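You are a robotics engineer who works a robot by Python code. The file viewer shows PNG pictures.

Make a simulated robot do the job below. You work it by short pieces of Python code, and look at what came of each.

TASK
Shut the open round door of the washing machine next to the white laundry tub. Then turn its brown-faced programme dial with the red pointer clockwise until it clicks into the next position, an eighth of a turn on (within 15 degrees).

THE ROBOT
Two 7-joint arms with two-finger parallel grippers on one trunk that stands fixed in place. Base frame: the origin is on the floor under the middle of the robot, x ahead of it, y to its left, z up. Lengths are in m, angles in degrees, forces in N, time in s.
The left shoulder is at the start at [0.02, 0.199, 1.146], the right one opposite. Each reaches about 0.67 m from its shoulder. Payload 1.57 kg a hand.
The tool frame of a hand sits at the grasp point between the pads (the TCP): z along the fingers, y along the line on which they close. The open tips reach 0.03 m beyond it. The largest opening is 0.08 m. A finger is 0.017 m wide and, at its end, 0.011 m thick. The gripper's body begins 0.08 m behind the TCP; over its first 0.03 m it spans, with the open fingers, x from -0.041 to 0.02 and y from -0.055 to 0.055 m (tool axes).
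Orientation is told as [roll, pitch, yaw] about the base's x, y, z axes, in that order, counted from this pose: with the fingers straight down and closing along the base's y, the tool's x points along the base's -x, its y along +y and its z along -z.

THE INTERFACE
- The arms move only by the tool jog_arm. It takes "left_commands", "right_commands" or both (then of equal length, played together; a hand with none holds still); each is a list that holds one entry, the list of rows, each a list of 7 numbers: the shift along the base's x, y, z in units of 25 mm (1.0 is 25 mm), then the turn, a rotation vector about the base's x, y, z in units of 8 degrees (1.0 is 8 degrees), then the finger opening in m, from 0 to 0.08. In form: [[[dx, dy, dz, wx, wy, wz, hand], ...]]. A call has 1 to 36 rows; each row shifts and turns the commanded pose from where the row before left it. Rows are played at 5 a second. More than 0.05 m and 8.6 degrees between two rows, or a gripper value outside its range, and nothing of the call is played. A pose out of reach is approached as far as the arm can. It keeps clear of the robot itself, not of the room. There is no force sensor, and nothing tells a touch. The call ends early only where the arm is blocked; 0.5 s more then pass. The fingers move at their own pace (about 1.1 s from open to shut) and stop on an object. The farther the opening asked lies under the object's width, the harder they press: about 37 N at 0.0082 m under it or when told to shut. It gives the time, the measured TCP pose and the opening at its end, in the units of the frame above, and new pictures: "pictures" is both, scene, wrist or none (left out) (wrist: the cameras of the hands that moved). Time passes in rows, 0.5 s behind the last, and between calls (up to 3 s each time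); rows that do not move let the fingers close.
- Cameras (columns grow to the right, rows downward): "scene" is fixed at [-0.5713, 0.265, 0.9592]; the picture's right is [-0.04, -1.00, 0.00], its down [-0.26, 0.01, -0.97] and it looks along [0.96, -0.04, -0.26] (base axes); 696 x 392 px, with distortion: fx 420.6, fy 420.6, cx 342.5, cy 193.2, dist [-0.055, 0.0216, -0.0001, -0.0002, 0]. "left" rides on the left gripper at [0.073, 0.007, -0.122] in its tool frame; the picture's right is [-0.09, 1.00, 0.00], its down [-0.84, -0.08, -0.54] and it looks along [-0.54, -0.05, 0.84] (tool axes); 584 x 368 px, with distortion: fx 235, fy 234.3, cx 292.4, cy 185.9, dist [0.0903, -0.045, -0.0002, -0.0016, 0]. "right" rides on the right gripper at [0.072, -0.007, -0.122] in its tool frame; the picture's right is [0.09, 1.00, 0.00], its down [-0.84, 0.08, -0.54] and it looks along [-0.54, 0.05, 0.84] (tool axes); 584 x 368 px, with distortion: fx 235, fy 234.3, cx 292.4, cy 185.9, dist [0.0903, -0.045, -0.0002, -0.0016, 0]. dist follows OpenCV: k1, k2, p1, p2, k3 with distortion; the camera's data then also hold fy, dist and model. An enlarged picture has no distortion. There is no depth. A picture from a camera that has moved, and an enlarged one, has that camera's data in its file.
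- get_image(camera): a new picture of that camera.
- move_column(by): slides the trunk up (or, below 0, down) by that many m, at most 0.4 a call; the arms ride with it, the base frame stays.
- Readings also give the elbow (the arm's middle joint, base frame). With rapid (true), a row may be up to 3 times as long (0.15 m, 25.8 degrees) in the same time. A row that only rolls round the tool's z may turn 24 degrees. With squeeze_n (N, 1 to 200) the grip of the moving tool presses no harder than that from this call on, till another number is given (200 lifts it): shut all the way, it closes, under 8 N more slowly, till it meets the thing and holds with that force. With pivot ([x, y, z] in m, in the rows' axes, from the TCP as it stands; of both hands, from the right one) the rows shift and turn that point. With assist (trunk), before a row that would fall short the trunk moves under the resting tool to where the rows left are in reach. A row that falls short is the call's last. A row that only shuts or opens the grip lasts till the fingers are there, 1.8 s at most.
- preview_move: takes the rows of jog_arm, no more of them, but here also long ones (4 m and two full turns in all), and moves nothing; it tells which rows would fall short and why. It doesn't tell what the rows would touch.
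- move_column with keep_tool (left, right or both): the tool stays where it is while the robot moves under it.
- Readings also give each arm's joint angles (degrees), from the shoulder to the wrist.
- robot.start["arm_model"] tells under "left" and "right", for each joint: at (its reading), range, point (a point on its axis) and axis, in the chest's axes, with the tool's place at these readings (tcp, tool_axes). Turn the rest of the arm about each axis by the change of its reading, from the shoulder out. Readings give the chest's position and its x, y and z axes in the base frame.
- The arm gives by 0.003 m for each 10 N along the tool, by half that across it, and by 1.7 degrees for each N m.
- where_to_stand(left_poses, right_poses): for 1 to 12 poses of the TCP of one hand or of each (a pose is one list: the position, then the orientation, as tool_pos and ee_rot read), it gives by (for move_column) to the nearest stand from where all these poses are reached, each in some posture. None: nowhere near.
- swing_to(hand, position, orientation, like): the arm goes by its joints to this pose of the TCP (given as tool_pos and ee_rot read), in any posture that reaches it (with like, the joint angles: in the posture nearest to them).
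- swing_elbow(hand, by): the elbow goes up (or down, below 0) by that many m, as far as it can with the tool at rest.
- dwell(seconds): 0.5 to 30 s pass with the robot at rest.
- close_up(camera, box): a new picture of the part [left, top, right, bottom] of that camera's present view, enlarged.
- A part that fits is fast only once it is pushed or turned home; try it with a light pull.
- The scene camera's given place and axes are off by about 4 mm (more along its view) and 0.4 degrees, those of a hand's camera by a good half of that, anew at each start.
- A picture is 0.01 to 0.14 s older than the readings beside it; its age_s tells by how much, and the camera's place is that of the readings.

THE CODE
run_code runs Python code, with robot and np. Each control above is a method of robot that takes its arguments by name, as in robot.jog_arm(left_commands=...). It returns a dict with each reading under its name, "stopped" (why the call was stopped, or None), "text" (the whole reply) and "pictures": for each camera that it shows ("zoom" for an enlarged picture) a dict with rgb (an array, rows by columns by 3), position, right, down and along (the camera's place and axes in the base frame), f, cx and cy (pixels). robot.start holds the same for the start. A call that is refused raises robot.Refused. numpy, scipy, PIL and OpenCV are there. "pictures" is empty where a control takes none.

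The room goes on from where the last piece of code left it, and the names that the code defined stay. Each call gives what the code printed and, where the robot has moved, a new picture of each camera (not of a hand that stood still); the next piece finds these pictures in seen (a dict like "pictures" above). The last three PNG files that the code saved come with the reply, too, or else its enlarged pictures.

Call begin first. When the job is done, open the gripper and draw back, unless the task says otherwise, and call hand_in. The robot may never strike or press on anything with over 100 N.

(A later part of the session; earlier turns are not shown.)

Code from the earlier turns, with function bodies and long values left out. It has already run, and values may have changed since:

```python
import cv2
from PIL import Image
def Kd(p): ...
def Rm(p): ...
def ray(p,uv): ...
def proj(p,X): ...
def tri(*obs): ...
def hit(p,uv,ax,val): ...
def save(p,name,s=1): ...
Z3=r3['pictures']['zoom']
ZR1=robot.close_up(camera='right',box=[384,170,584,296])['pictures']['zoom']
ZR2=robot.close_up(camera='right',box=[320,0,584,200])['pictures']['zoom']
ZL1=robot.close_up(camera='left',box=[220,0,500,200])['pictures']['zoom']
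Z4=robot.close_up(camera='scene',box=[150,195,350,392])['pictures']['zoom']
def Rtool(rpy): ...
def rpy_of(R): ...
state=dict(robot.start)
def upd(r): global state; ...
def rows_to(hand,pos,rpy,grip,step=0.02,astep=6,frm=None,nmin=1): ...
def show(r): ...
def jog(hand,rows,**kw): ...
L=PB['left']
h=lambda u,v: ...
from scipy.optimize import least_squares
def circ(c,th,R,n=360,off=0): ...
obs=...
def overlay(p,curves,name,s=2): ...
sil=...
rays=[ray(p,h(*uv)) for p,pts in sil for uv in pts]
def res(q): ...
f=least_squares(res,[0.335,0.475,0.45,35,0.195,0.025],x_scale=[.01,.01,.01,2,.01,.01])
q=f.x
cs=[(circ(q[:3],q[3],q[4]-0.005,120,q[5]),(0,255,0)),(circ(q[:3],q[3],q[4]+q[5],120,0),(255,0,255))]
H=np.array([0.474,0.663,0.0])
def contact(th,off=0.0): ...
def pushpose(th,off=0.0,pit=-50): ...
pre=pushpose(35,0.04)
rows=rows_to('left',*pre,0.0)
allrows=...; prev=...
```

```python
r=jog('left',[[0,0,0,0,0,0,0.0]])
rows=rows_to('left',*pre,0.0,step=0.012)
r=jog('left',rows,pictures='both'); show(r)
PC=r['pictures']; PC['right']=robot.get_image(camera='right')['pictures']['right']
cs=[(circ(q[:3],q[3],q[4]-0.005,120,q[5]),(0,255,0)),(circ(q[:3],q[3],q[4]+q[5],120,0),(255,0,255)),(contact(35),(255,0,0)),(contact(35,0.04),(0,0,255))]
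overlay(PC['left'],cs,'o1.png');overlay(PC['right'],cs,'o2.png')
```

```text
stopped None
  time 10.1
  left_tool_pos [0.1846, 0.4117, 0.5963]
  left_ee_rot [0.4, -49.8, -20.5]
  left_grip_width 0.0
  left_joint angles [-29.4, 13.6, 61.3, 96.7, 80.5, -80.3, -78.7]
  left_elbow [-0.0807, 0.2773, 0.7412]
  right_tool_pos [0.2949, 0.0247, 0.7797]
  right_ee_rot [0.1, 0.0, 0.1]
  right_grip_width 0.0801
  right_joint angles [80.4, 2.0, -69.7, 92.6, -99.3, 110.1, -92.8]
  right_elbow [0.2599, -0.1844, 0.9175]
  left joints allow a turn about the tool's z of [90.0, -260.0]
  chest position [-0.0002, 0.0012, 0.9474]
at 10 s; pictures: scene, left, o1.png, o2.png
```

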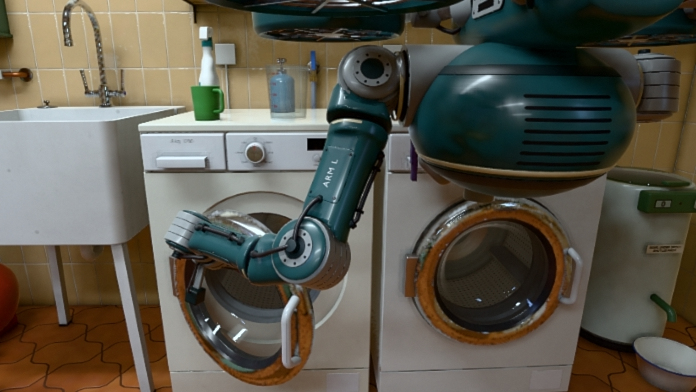

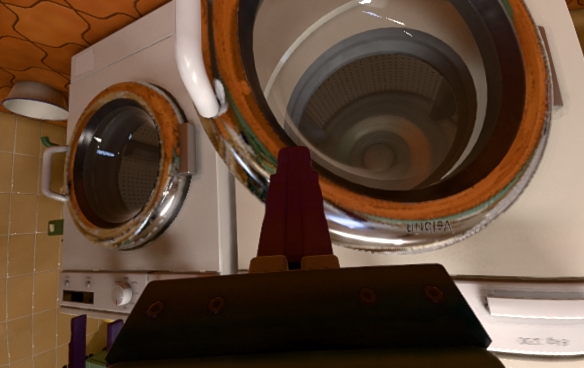

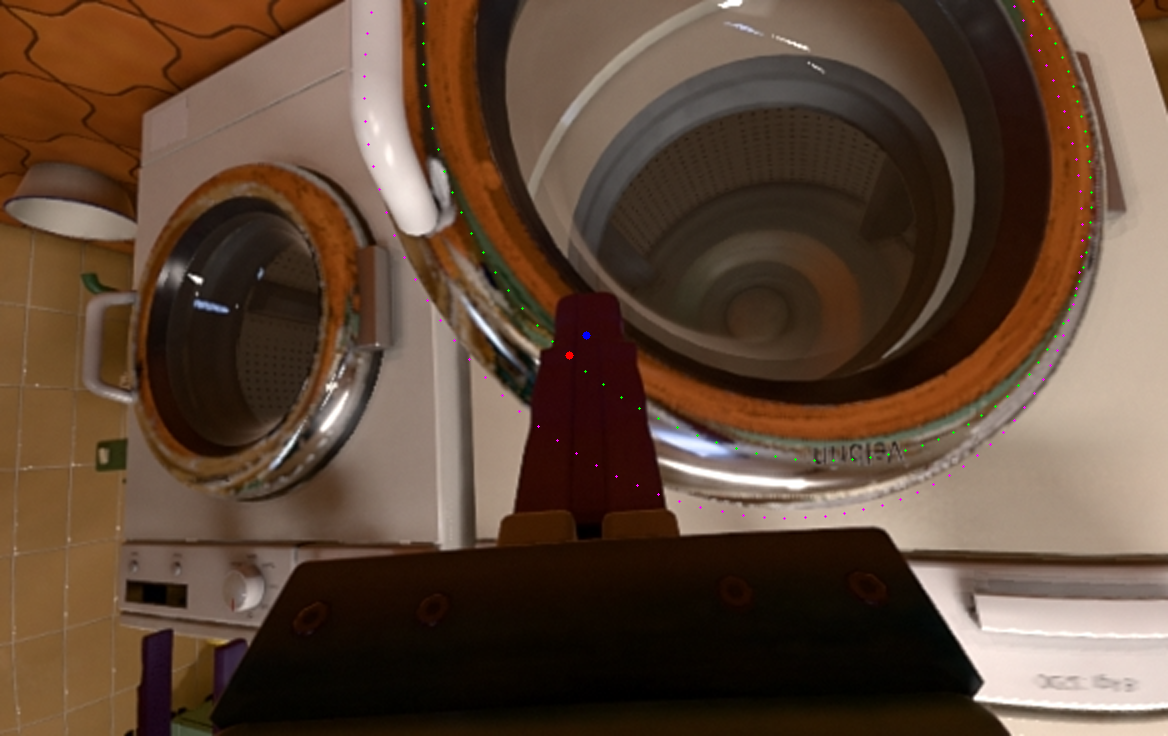

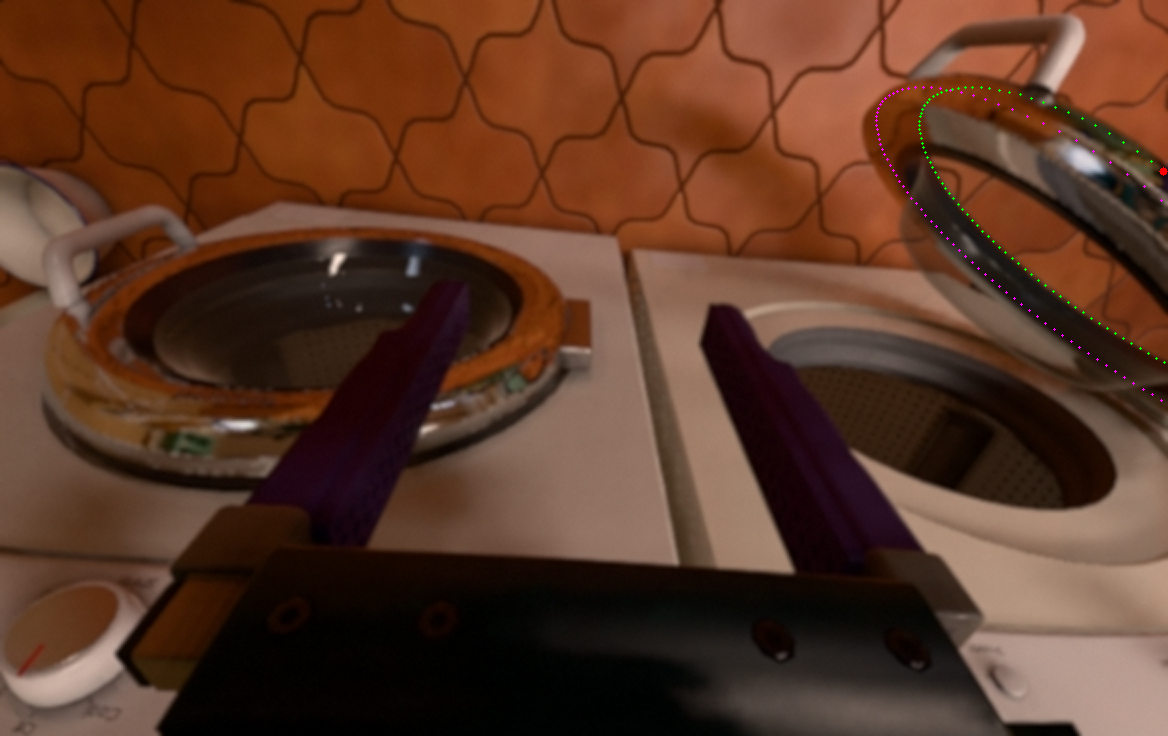

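```python
r=jog('right',[[0,0,0,0,0,0,0.0]])
def arc(ths,first_from=None,step=0.007):
    rows=[];prev=first_from
    for th in ths:
        nx=pushpose(th); rows+=rows_to('left',*nx,0.0,frm=prev,step=step); prev=nx
    return rows
rows=arc([35,32,29,26,23]);print(len(rows))
r=jog('left',rows,pictures='both'); show(r); print(pushpose(23))
def doorcs(th):
    a=np.radians(th);c=H+0.23*np.array([-np.sin(a),-np.cos(a),0])+[0,0,0.448]
    return [(circ(c,th,0.19,120,0.025),(0,255,0)),(circ(c,th,0.2207,120,0),(255,0,255)),(contact(th),(255,0,0))]
PD=r['pictures']; PD['right']=robot.get_image(camera='right')['pictures']['right']
overlay(PD['left'],doorcs(23),'o1.png');overlay(PD['right'],doorcs(23),'o2.png')
```

```text
18
stopped None
  time 15.8
  left_tool_pos [0.2832, 0.345, 0.5928]
  left_ee_rot [-0.2, -50.3, -12.9]
  left_grip_width 0.0
  left_joint angles [-18.6, 3.4, 45.3, 110.8, 57.2, -69.9, -57.9]
  left_elbow [-0.0398, 0.2339, 0.7164]
  right_tool_pos [0.2943, 0.0251, 0.7788]
  right_ee_rot [0.1, 0.0, 0.1]
  right_grip_width 0.0
  right_joint angles [80.5, 2.0, -69.6, 92.5, -99.1, 110.2, -92.8]
  right_elbow [0.2576, -0.1837, 0.9154]
  left joints allow a turn about the tool's z of [310.0, -130.0]
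  chest position [0.0001, 0.0, 0.947]
(array([0.2811, 0.3442, 0.5948]), [0, -50, np.float64(-13.142857142857142)])
at 16 s; pictures: scene, right, left, o1.png, o2.png
```

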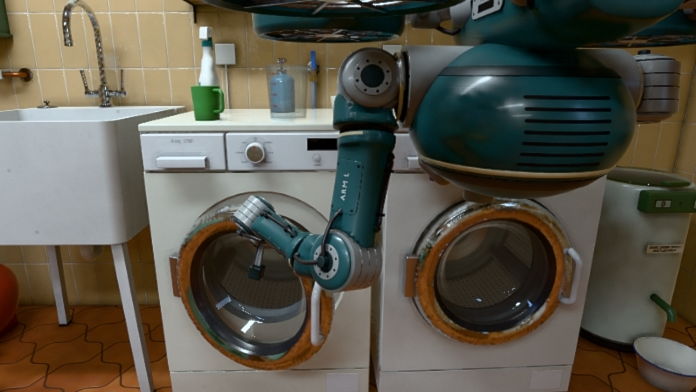

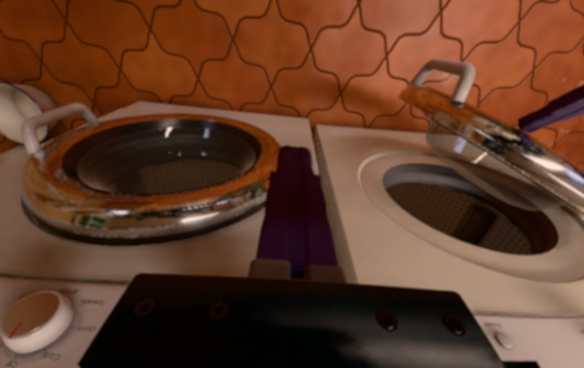

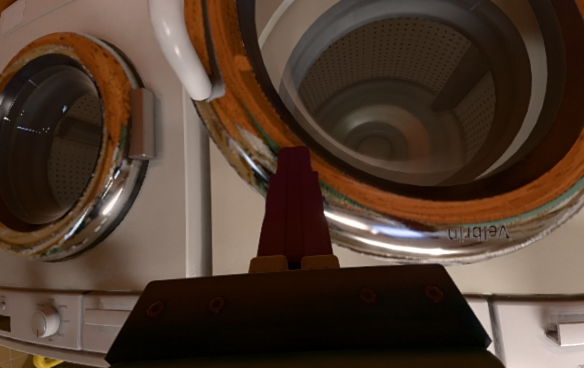

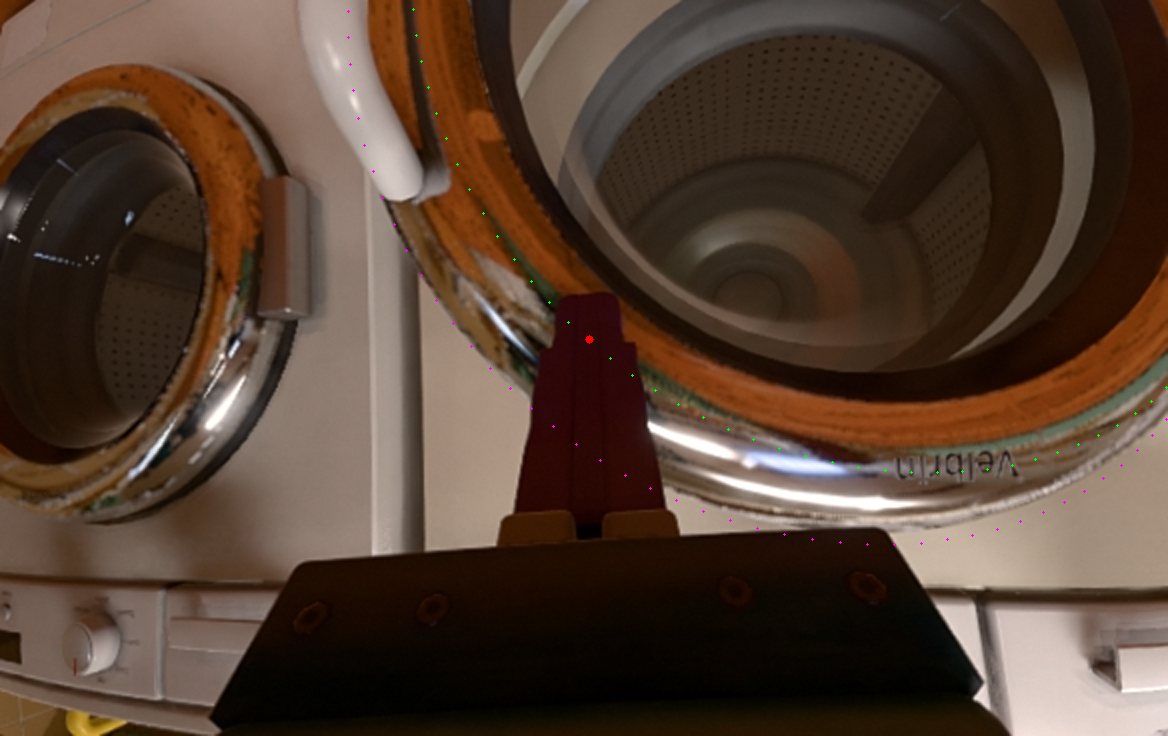

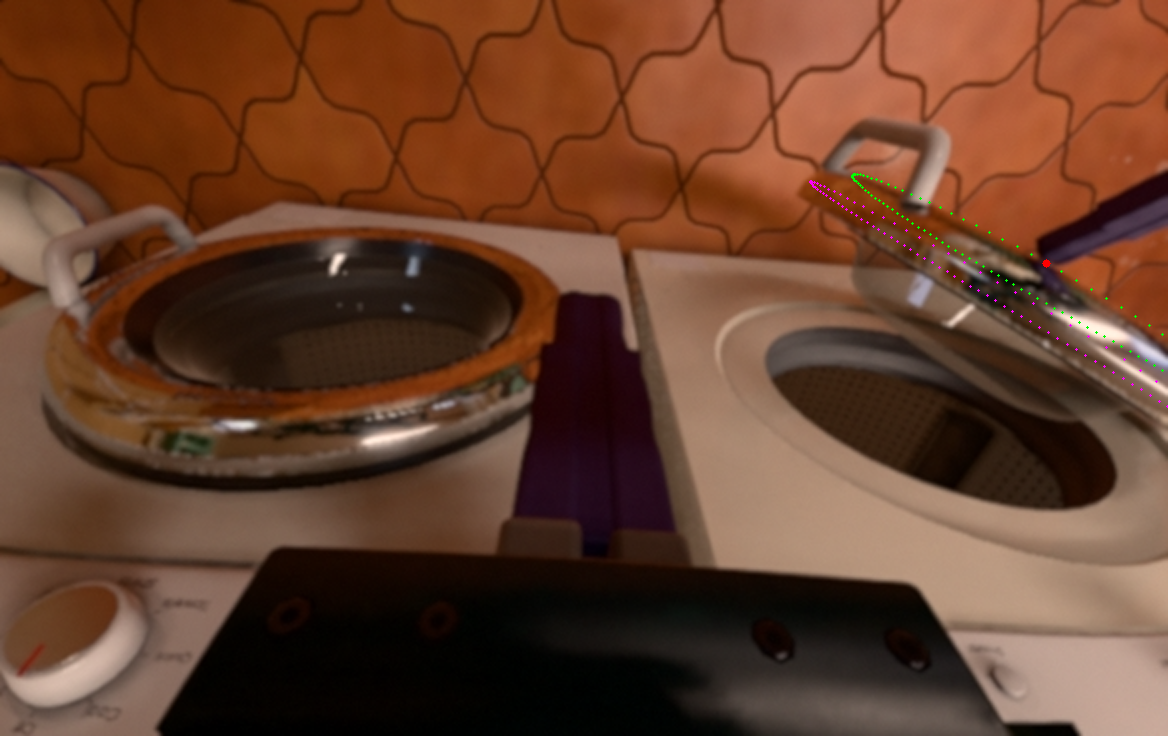

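```python
rows=arc([20,17,14,11,8,5]);print(len(rows))
r=jog('left',rows,pictures='both'); show(r); print(pushpose(5))
PE=r['pictures']; PE['right']=robot.get_image(camera='right')['pictures']['right']
overlay(PE['left'],doorcs(5),'o1.png');overlay(PE['right'],doorcs(5),'o2.png')
ZE=robot.close_up(camera='right',box=[330,110,584,270])['pictures']['zoom']; save(ZE,'o3.png',2)
```

```text
18
stopped None
  time 19.9
  left_tool_pos [0.3895, 0.3031, 0.5936]
  left_ee_rot [-0.3, -49.8, -3.1]
  left_grip_width 0.0
  left_joint angles [0.3, -5.1, 32.7, 105.3, 26.6, -63.1, -41.0]
  left_elbow [0.0433, 0.1895, 0.7071]
  right_tool_pos [0.2942, 0.0251, 0.7788]
  right_ee_rot [0.1, 0.0, 0.1]
  right_grip_width 0.0
  right_joint angles [80.6, 2.0, -69.6, 92.5, -99.1, 110.3, -92.8]
  right_elbow [0.2576, -0.1837, 0.9154]
  left joints allow a turn about the tool's z of [300.0, -20.0]
  chest position [-0.0, 0.0, 0.9467]
(array([0.389 , 0.304 , 0.5948]), [0, -50, np.float64(-2.857142857142857)])
at 20 s; pictures: scene, left, o1.png, o2.png, o3.png
```

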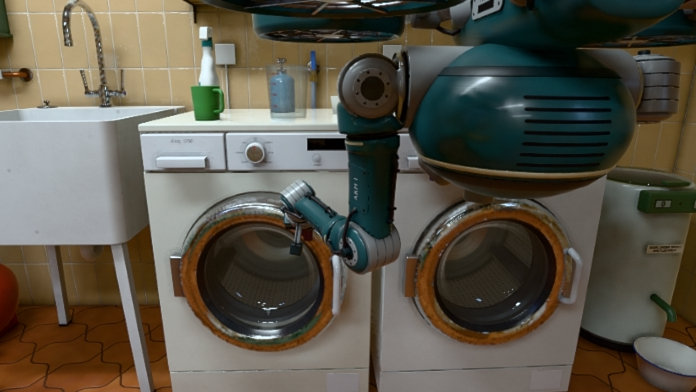

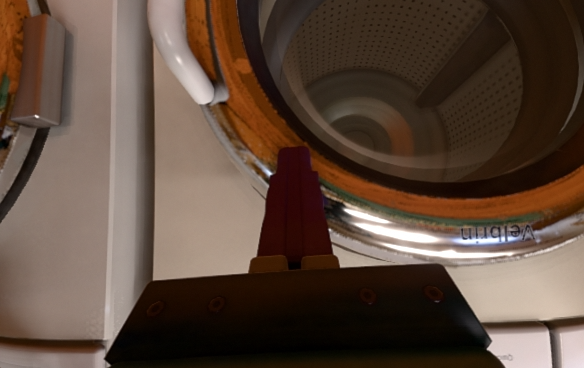

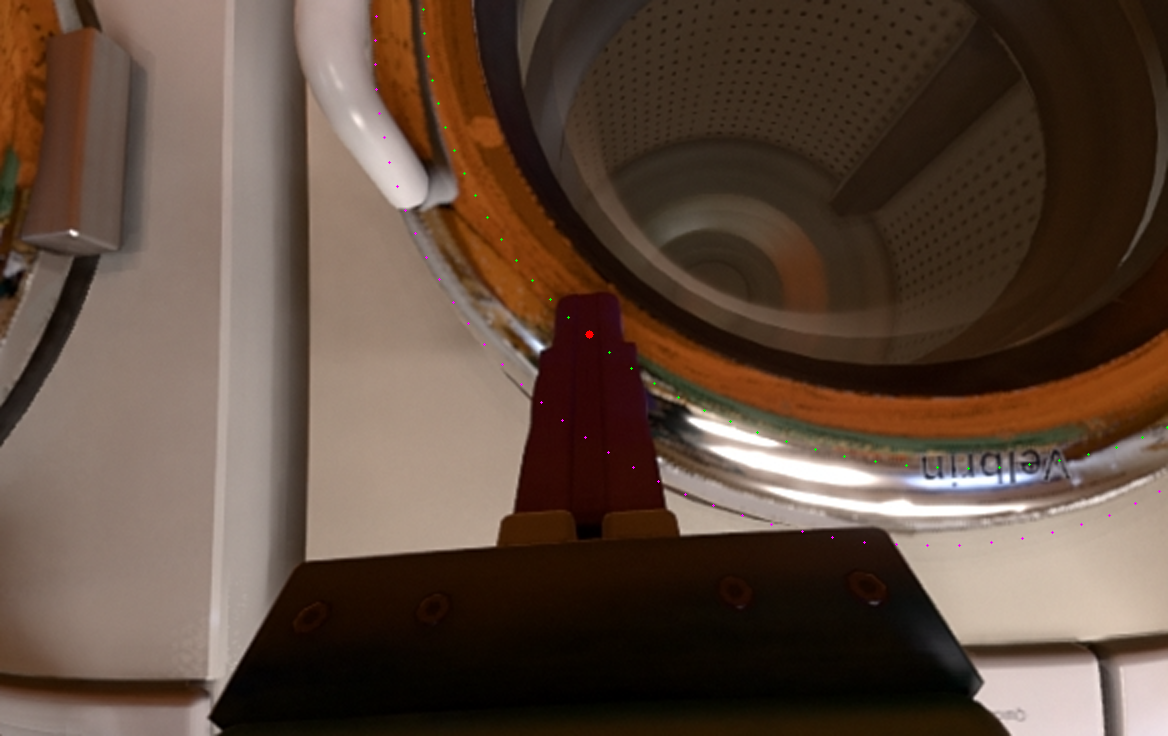

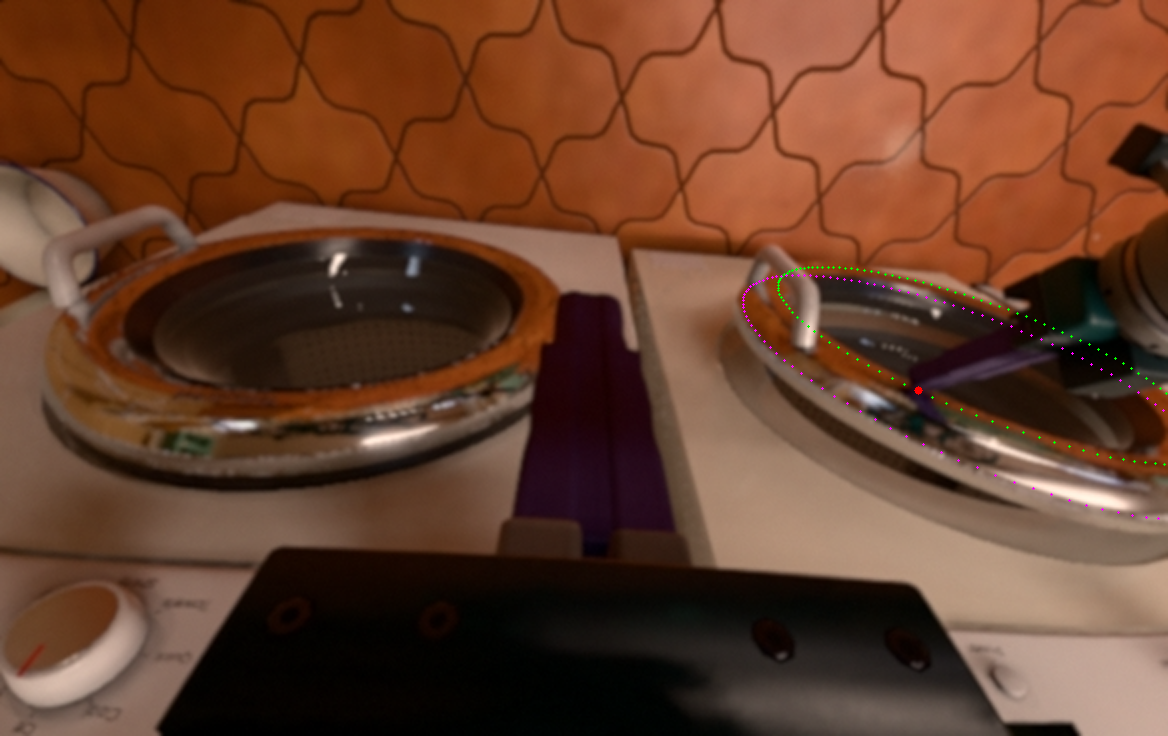

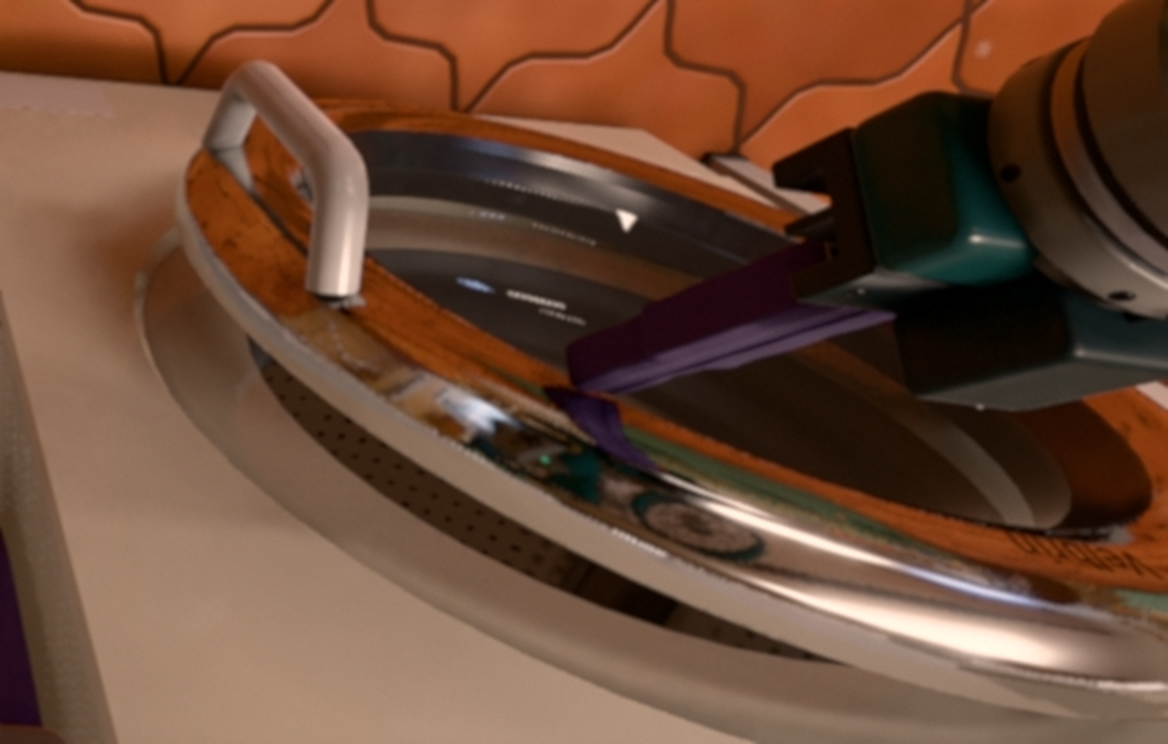

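```python
cmdx=state['left_tool_pos'][0]; log=[]
def stepx(d,dy=0.0,n=2):
    global cmdx
    r=jog('left',[[d/n/0.025,dy/n/0.025,0,0,0,0,0.0]]*n+[[0,0,0,0,0,0,0.0]])
    cmdx+=d
    z=robot.close_up(camera='right',box=[345,115,485,225])['pictures']['zoom']
    log.append((cmdx,r['left_tool_pos'],z))
    print('cmd %.4f'%cmdx,r['left_tool_pos'],r['left_ee_rot'],'lag %.4f'%(cmdx-r['left_tool_pos'][0]),'chest',r['chest position'],r['stopped'])
    return r
for d,dy in ((0.008,-0.001),(0.006,-0.001),(0.005,-0.0005),(0.004,0),(0.004,0),(0.004,0)):
    r=stepx(d,dy)
    if r['stopped'] or cmdx-r['left_tool_pos'][0]>0.006: break
def sheet(ims,name,cols=3):
    ims=list(ims)
    while len(ims)%cols: ims.append(np.zeros_like(ims[0]))
    Image.fromarray(np.vstack([np.hstack(ims[i:i+cols]) for i in range(0,len(ims),cols)])).save(name)
sheet([l[2]['rgb'] for l in log],'sheet.png')
```

```text
cmd 0.3975 [0.3979, 0.3026, 0.5954] [-0.2, -49.8, -3.0] lag -0.0004 chest [0.0003, 0.0, 0.9467] None
cmd 0.4035 [0.4018, 0.301, 0.5938] [-0.2, -49.8, -3.0] lag 0.0017 chest [0.0002, 0.0, 0.9467] None
cmd 0.4085 [0.4078, 0.2998, 0.5952] [-0.3, -49.8, -3.0] lag 0.0007 chest [0.0002, 0.0, 0.9467] None
cmd 0.4125 [0.4108, 0.3002, 0.5935] [-0.3, -49.8, -3.0] lag 0.0017 chest [0.0001, 0.0, 0.9467] None
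cmd 0.4165 [0.4162, 0.3009, 0.5948] [-0.3, -49.8, -3.0] lag 0.0003 chest [0.0002, 0.0, 0.9467] None
cmd 0.4205 [0.4187, 0.3012, 0.5948] [-0.3, -49.8, -3.0] lag 0.0018 chest [0.0001, 0.0, 0.9467] None
at 24 s; pictures: scene, left, sheet.png
```

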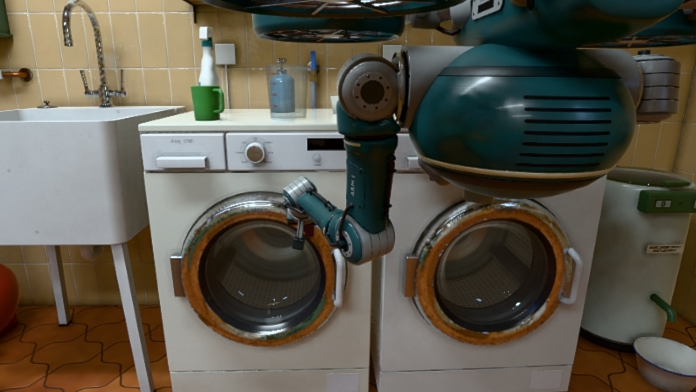

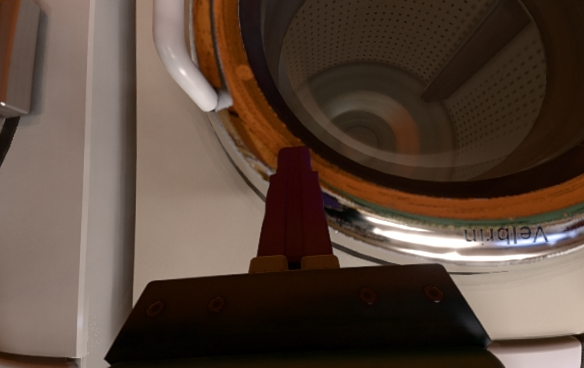

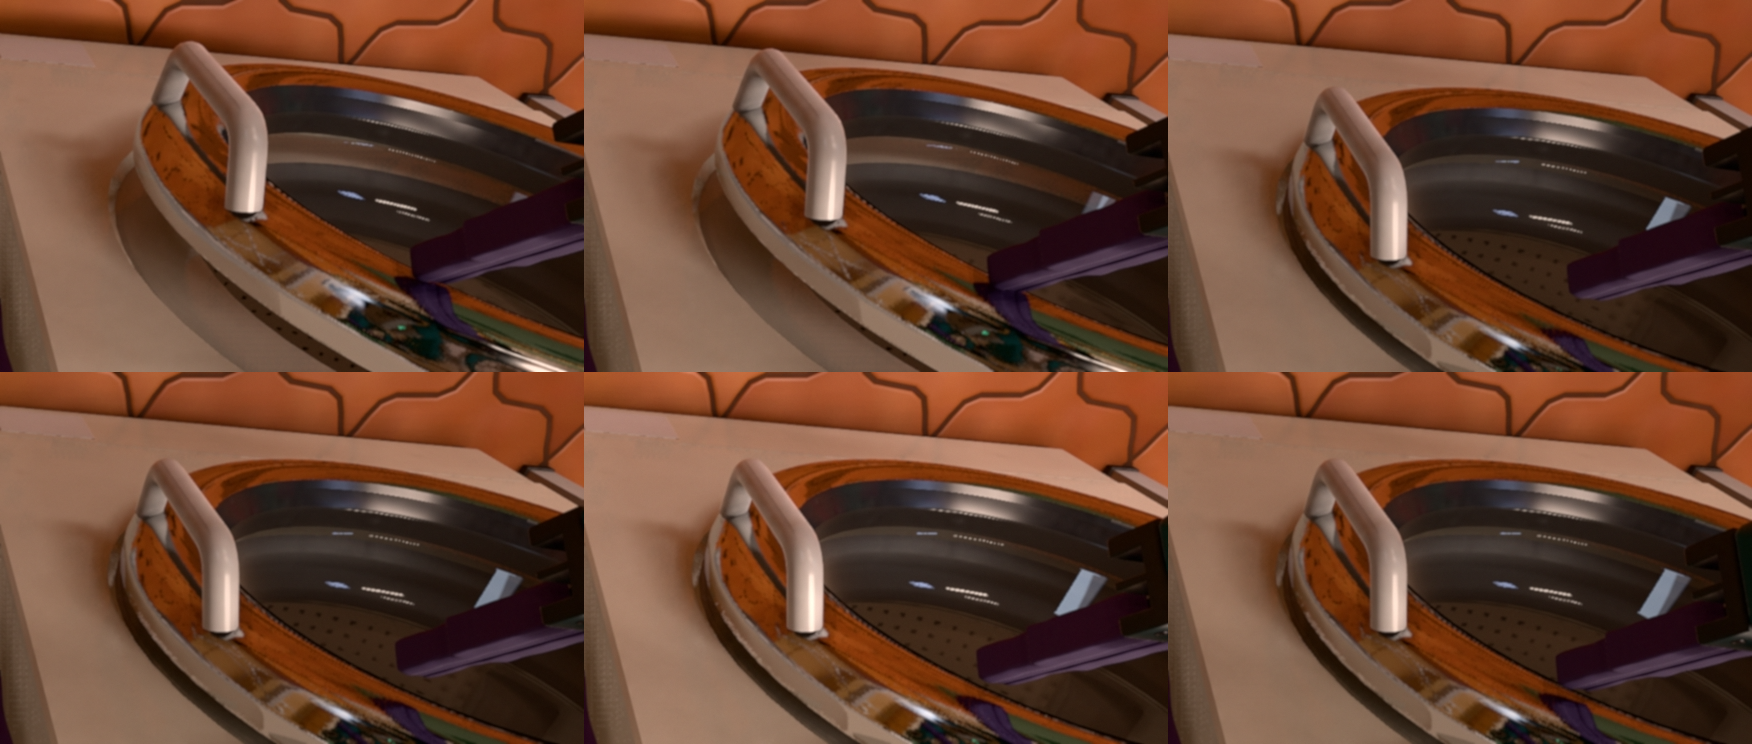

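```python
log0=log; log=[]
for d in (0.003,0.003,0.002,0.002,0.002,0.002):
    r=stepx(d)
    if r['stopped'] or cmdx-r['left_tool_pos'][0]>0.0045: break
sheet([l[2]['rgb'] for l in log],'sheet.png')
def shift(a,b,box):
    x0,y0,x1,y1=box
    A=cv2.cvtColor(a,cv2.COLOR_RGB2GRAY).astype(np.float32)[y0:y1,x0:x1];B=cv2.cvtColor(b,cv2.COLOR_RGB2GRAY).astype(np.float32)[y0:y1,x0:x1]
    W=np.eye(2,3,dtype=np.float32)
    cc,W=cv2.findTransformECC(A,B,W,cv2.MOTION_TRANSLATION,(3,100,1e-6),None,5)
    return W[:,2]
for l in log0[2:]+log: print(round(l[0],4),shift(log0[2][2]['rgb'],l[2]['rgb'],(130,70,260,280)),shift(log0[2][2]['rgb'],l[2]['rgb'],(0,0,400,60)))
```

```text
cmd 0.4235 [0.4221, 0.3011, 0.5969] [-0.3, -49.8, -3.0] lag 0.0014 chest [0.0001, 0.0, 0.9467] None
cmd 0.4265 [0.4244, 0.3005, 0.595] [-0.2, -49.8, -3.0] lag 0.0021 chest [-0.0002, 0.0002, 0.9467] None
cmd 0.4285 [0.4244, 0.3004, 0.5948] [-0.4, -49.7, -2.9] lag 0.0041 chest [-0.001, 0.0006, 0.9472] None
cmd 0.4305 [0.4242, 0.3005, 0.5933] [-0.4, -49.7, -2.9] lag 0.0063 chest [-0.0024, 0.0004, 0.9458] None
0.4085 [-0.  0.] [-0.  0.]
0.4125 [-0.0799 -0.1834] [-0.0522 -0.1769]
0.4165 [ 0.1545 -0.1531] [ 0.1397 -0.1979]
0.4205 [-0.181  -0.1337] [-0.0661 -0.1847]
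0.4235 [-0.1278  0.1368] [-0.0463  0.0566]
0.4265 [-0.7321  0.7912] [-0.4871  0.5092]
0.4285 [-1.0094  2.7402] [-0.7049  1.9769]
0.4305 [-1.473   4.6572] [-1.1082  3.4536]
at 27 s; pictures: scene, left, sheet.png
```

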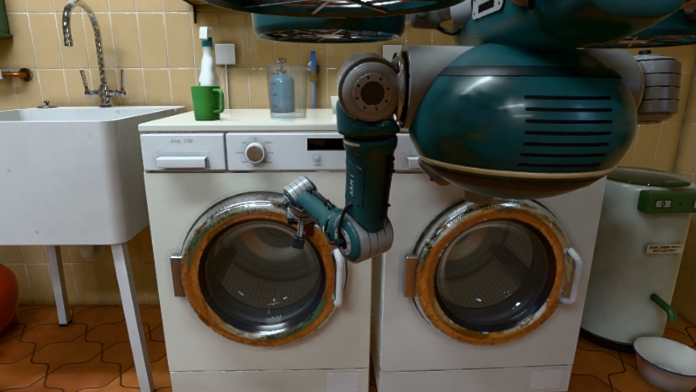

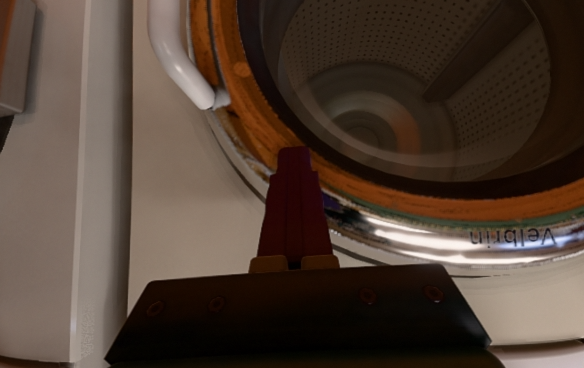

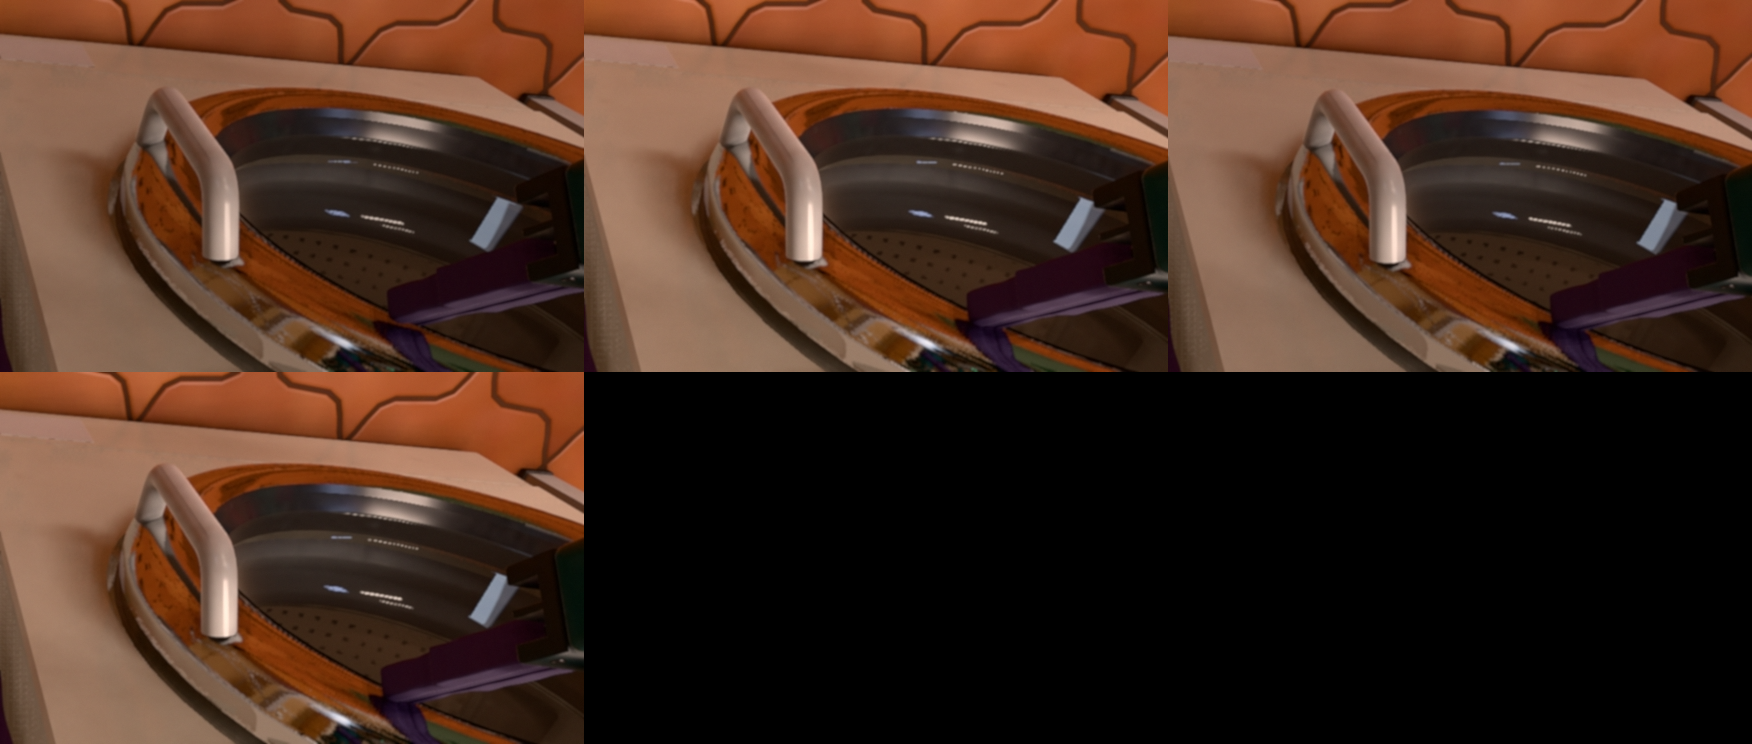

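```python
r=jog('left',[[-0.2,0,0,0,0,0,0.0]]*3+[[-0.6,0,0.2,0,0,0,0.0]]*5,pictures='both'); show(r)
z=robot.close_up(camera='right',box=[345,115,485,225])['pictures']['zoom']
print('door shift',shift(log0[2][2]['rgb'],z['rgb'],(130,70,260,280)),'floor',shift(log0[2][2]['rgb'],z['rgb'],(0,0,400,60)))
D=np.array([0.4747,0.4378,0.7803])
preD=([0.37,0.4378,0.7803],[0,-90,0])
rows=rows_to('left',*preD,0.08)
ext=[[0.09/0.025,0,0,0,0,0,0.08],[0,0,0,50/8,0,0,0.08]]
print(len(rows),robot.preview_move(left_commands=[rows+ext])['text'])
```

```text
stopped None
  time 29.3
  left_tool_pos [0.3401, 0.301, 0.6206]
  left_ee_rot [-0.2, -49.8, -2.9]
  left_grip_width 0.0
  left_joint angles [-9.0, -7.6, 35.2, 121.1, 30.2, -70.0, -39.5]
  left_elbow [0.001, 0.182, 0.7083]
  right_tool_pos [0.2938, 0.0246, 0.7788]
  right_ee_rot [0.1, 0.0, 0.1]
  right_grip_width 0.0
  right_joint angles [80.6, 2.0, -69.6, 92.5, -99.1, 110.2, -92.8]
  right_elbow [0.2576, -0.1837, 0.9154]
  left joints allow a turn about the tool's z of [260.0, -10.0]
  chest position [-0.0005, -0.0005, 0.946]
door shift [ 0.0469 -0.1418] floor [-0.0277  0.0523]
11 every row is in reach
at 29 s; pictures: scene, left, 064_zoom.png
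```

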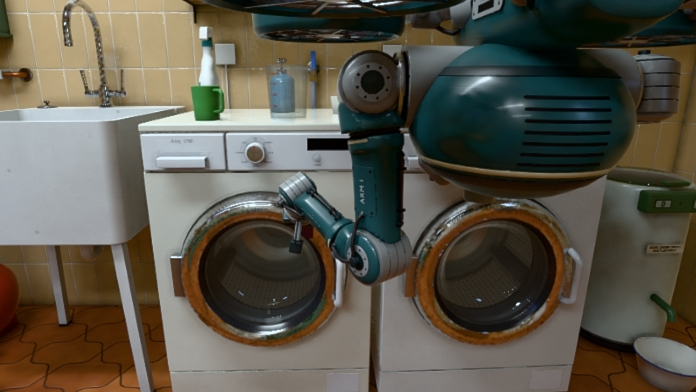

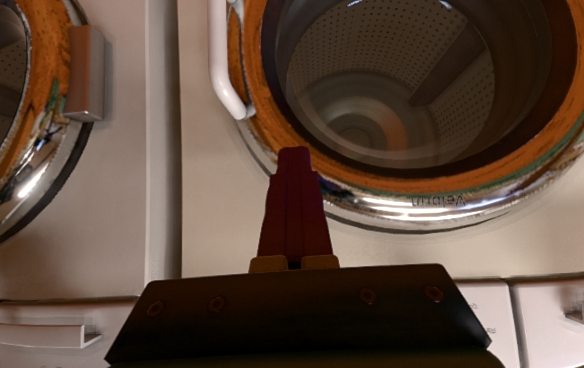

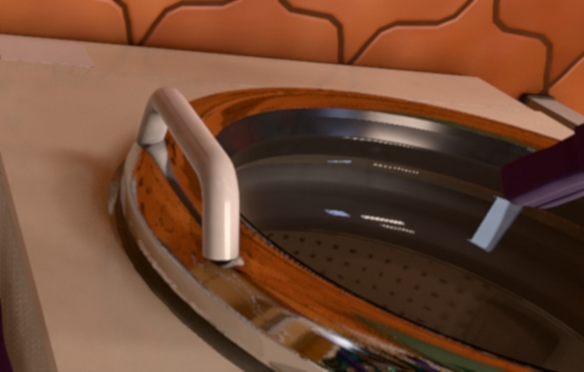

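```python
rows=rows_to('left',*preD,0.08,step=0.015,astep=4)
r=jog('left',rows,pictures='both'); show(r)
PF=r['pictures']
print(proj(PF['left'],D))
u,v=proj(PF['left'],D)[0]
ZF=robot.close_up(camera='left',box=[int(u-70),int(v-55),int(u+70),int(v+35)])['pictures']['zoom']
print(proj(ZF,D))
save(ZF,'zf.png',2)
```

```text
stopped None
  time 32.8
  left_tool_pos [0.3701, 0.4366, 0.7784]
  left_ee_rot [96.5, -89.9, -96.2]
  left_grip_width 0.0795
  left_joint angles [0.6, 9.9, 56.1, 105.0, 79.3, -57.5, -62.0]
  left_elbow [0.0368, 0.262, 0.7159]
  right_tool_pos [0.2936, 0.0245, 0.7787]
  right_ee_rot [0.1, 0.0, 0.1]
  right_grip_width 0.0
  right_joint angles [80.6, 2.0, -69.6, 92.5, -99.1, 110.2, -92.8]
  right_elbow [0.2576, -0.1837, 0.9154]
  left joints allow a turn about the tool's z of [110.0, -270.0]
  chest position [-0.0006, -0.0006, 0.9459]
[[293.8792 124.5393]]
[[295.2902 226.7315]]
at 33 s; pictures: scene, left, zf.png
```

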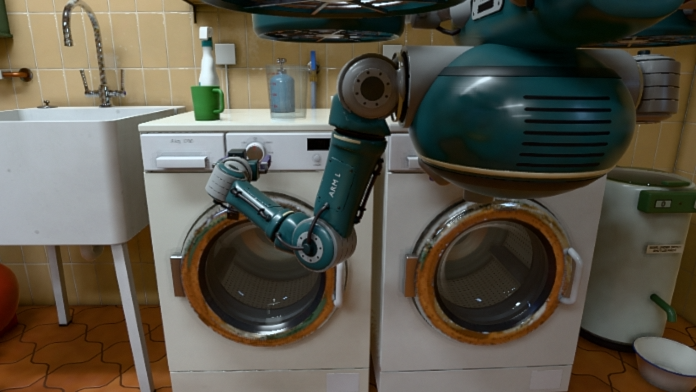

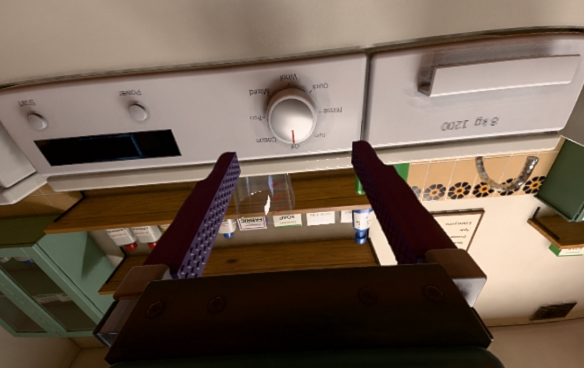

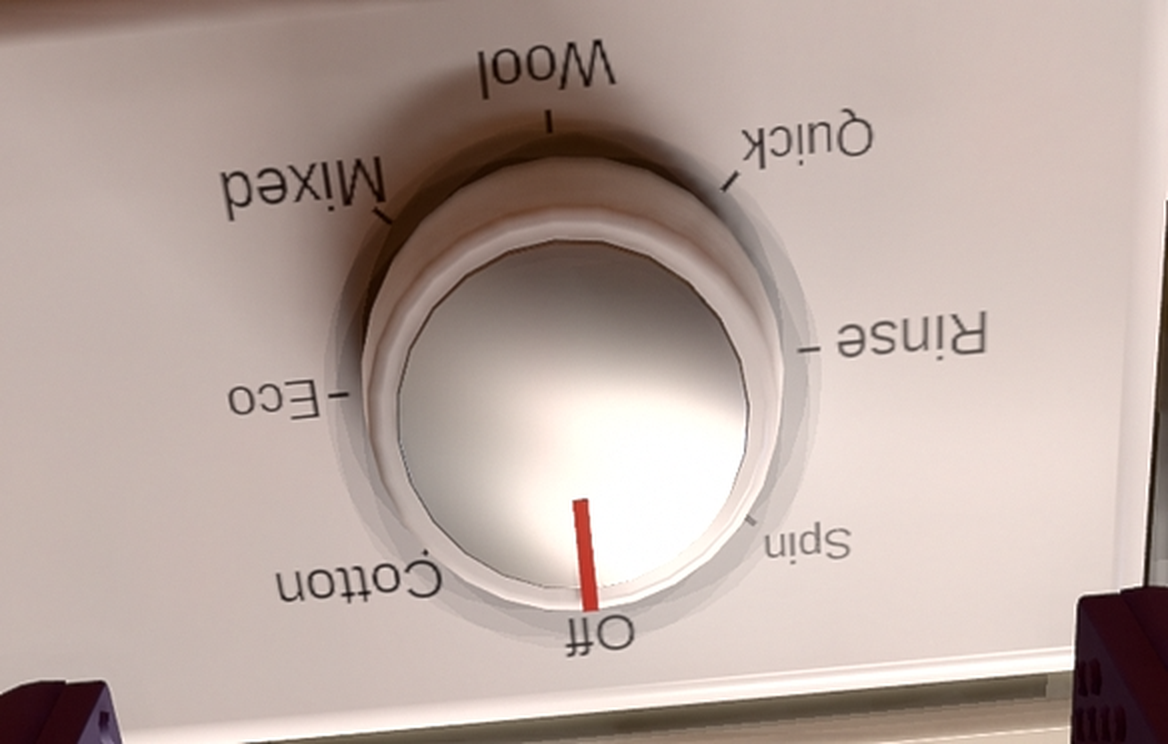

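```python
poseF=(np.array(state['left_tool_pos']),Rtool(state['left_ee_rot']))
print(tri((Z3,(347,205)),(ZR1,(378,165)),(ZF,h(574,415))))
print('Rinse tick',tri((Z3,(273,196)),(ZF,h(809,349))),'Eco tick',tri((Z3,(439,195)),(ZF,h(339,395))))
r=jog('left',[[0.4,0,0,0,0,0,0.08]]*5+[[0,0,0,0,0,0,0.08]],pictures='both'); show(r)
PG=r['pictures']
poseG=(np.array(state['left_tool_pos']),Rtool(state['left_ee_rot']))
ZG=robot.close_up(camera='left',box=[205,85,385,200])['pictures']['zoom']
tips=np.array([poseG[0]+poseG[1]@np.array([x,y,0.03]) for x in(0.0085,-0.0085) for y in(-0.04,0.04)])
print(proj(ZG,tips)*2, proj(ZG,D)*2)
overlay(ZG,[(tips,(0,255,0)),(D,(0,0,255))],'zg.png')
```

```text
(array([0.4765, 0.438 , 0.7791]), [0.0023, 0.0016, 0.0034])
Rinse tick (array([0.5049, 0.4681, 0.7797]), [0.0017, 0.0017]) Eco tick (array([0.5012, 0.4075, 0.7794]), [0.0022, 0.0022])
stopped None
  time 34.1
  left_tool_pos [0.4196, 0.4377, 0.7796]
  left_ee_rot [103.8, -89.8, -103.7]
  left_grip_width 0.0795
  left_joint angles [8.9, 12.9, 49.5, 95.7, 74.6, -53.1, -63.3]
  left_elbow [0.0703, 0.274, 0.7251]
  right_tool_pos [0.2938, 0.0246, 0.7788]
  right_ee_rot [0.1, 0.0, 0.1]
  right_grip_width 0.0
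  right_joint angles [80.6, 2.0, -69.6, 92.6, -99.1, 110.2, -92.8]
  right_elbow [0.2576, -0.1837, 0.9154]
  left joints allow a turn about the tool's z of [110.0, -320.0]
  chest position [-0.0004, -0.0005, 0.9459]
[[181.2246 430.3712]
 [932.6493 364.3123]
 [215.5955 567.6216]
 [927.2412 508.3636]] [[561.0531 384.3358]]
at 34 s; pictures: scene, left, zg.png
```

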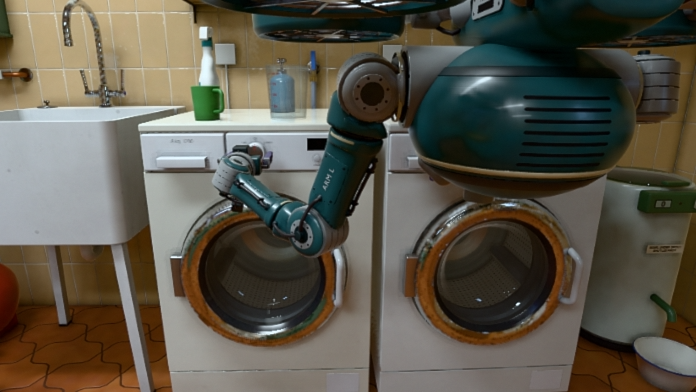

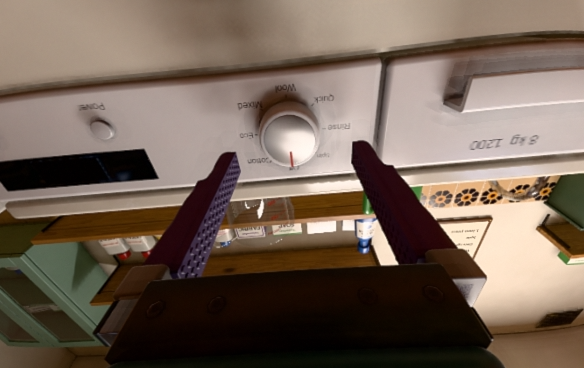

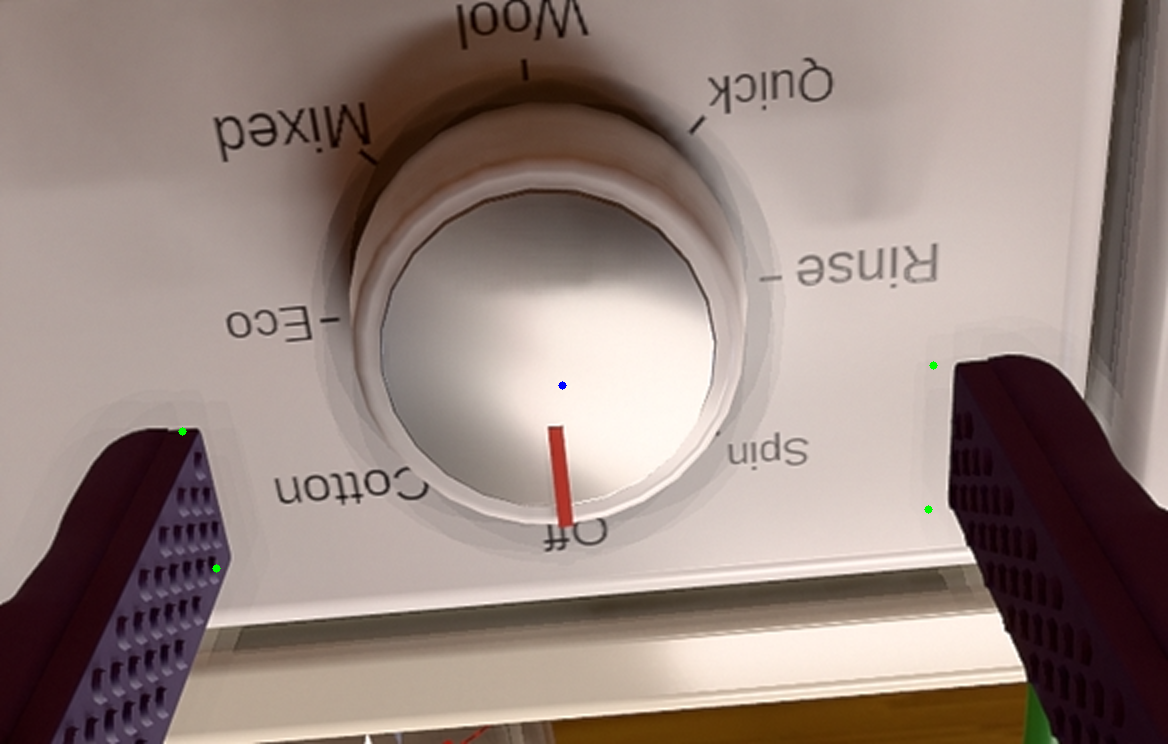

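```python
pts=dict(face=((574,415),(548,352)),eco=((339,395),(330,320)),rinse=((809,349),(771,278)),wool=((549,121),(525,69)),quick=((730,181),(697,124)),mixed=((383,215),(369,157)),pin=((580,499),(555,427)))
for k,(a,b) in pts.items(): print(k,tri((ZF,h(*a)),(ZG,h(*b))))
for x in (0.494,0.498,0.502):
    e,ri,w=[hit(ZG,h(*pts[k][1]),0,x) for k in('eco','rinse','wool')]
    e2,r2_,w2=[hit(ZF,h(*pts[k][0]),0,x) for k in('eco','rinse','wool')]
    print(x,'G',(e+ri)/2,np.linalg.norm(e-ri),'F',(e2+r2_)/2,np.linalg.norm(e2-r2_),'scene',np.linalg.norm(hit(Z3,(273,196),0,x)-hit(Z3,(439,195),0,x)),(hit(Z3,(273,196),0,x)+hit(Z3,(439,195),0,x))/2)
for x in (0.472,0.476,0.480):
    a,b=hit(ZG,h(381,360),0,x),hit(ZG,h(716,335),0,x)
    a2,b2=hit(ZF,h(398,425),0,x),hit(ZF,h(749,400),0,x)
    t,bt=hit(ZG,h(540,189),0,x),hit(ZG,h(562,507),0,x)
    print(x,'G',(t+bt)/2,np.linalg.norm(t-bt),np.linalg.norm(a-b),'F',np.linalg.norm(a2-b2),'scene',np.linalg.norm(hit(Z3,(289,205),0,x)-hit(Z3,(406,205),0,x)))
print('knob dia',np.linalg.norm(hit(ZG,h(350,320),0,0.492)-hit(ZG,h(746,285),0,0.492)))
```

```text
face (array([0.4716, 0.4365, 0.7746]), [0.0002, 0.0002])
eco (array([0.4965, 0.4065, 0.777 ]), [0.0003, 0.0003])
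rinse (array([0.4911, 0.4653, 0.7752]), [0.0002, 0.0002])
wool (array([0.4939, 0.4364, 0.747 ]), [0.0003, 0.0003])
quick (array([0.4907, 0.4567, 0.7548]), [0.0002, 0.0002])
mixed (array([0.4961, 0.4154, 0.756 ]), [0.0003, 0.0003])
pin (array([0.4734, 0.4363, 0.7852]), [0.0002, 0.0002])
0.494 G [0.494  0.4365 0.7763] 0.05855726457241019 F [0.494  0.436  0.7761] 0.05876148302777228 scene 0.05940547035706432 [0.494  0.4381 0.7818]
0.498 G [0.498  0.4363 0.7777] 0.059754142744559584 F [0.498  0.4359 0.7773] 0.059713471412183375 scene 0.05962852666179368 [0.498  0.4387 0.7811]
0.502 G [0.502  0.4361 0.7791] 0.060951020916708974 F [0.502  0.4358 0.7784] 0.06066545979659436 scene 0.0598515829665231 [0.502  0.4394 0.7804]
0.472 G [0.472  0.4371 0.7756] 0.040286719774420984 0.04012160580871946 F 0.04033179394601704 scene 0.04101672360683009
0.476 G [0.476  0.4369 0.7772] 0.041214450799738574 0.041045534555034194 F 0.04104912242882748 scene 0.04117398124550287
0.48 G [0.48   0.4367 0.7788] 0.042142181825056385 0.041969463301348986 F 0.04176645091163792 scene 0.041331238884175656
knob dia 0.052078217478166045
at 34 s; pictures: none, as the robot has not moved
```

```python
rows=rows_to('left',[0.435,0.4347,0.778],[0,-90,0],0.08,step=0.006)
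rows+=rows_to('left',[0.4615,0.4347,0.778],[0,-90,0],0.08,step=0.005,frm=([0.435,0.4347,0.778],[0,-90,0]))
r=jog('left',rows+[[0,0,0,0,0,0,0.08]],pictures='both'); show(r)
print(Rtool(state['left_ee_rot']))
ZH=robot.close_up(camera='left',box=[205,95,385,210])['pictures']['zoom']; save(ZH,'zh.png',2)
```

```text
stopped None
  time 36.4
  left_tool_pos [0.4613, 0.4348, 0.7779]
  left_ee_rot [-105.2, -89.7, 105.5]
  left_grip_width 0.0795
  left_joint angles [17.0, 13.4, 45.5, 86.7, 71.2, -50.1, -66.0]
  left_elbow [0.1067, 0.2715, 0.732]
  right_tool_pos [0.2936, 0.0246, 0.7787]
  right_ee_rot [0.1, 0.0, 0.1]
  right_grip_width 0.0
  right_joint angles [80.5, 2.0, -69.6, 92.6, -99.1, 110.2, -92.8]
  right_elbow [0.2576, -0.1837, 0.9154]
  left joints allow a turn about the tool's z of [110.0, -320.0]
  chest position [-0.0006, -0.0005, 0.9462]
[[ 0.0014 -0.0052  1.    ]
 [-0.005   1.      0.0052]
 [-1.     -0.0051  0.0014]]
at 36 s; pictures: scene, left, zh.png
```

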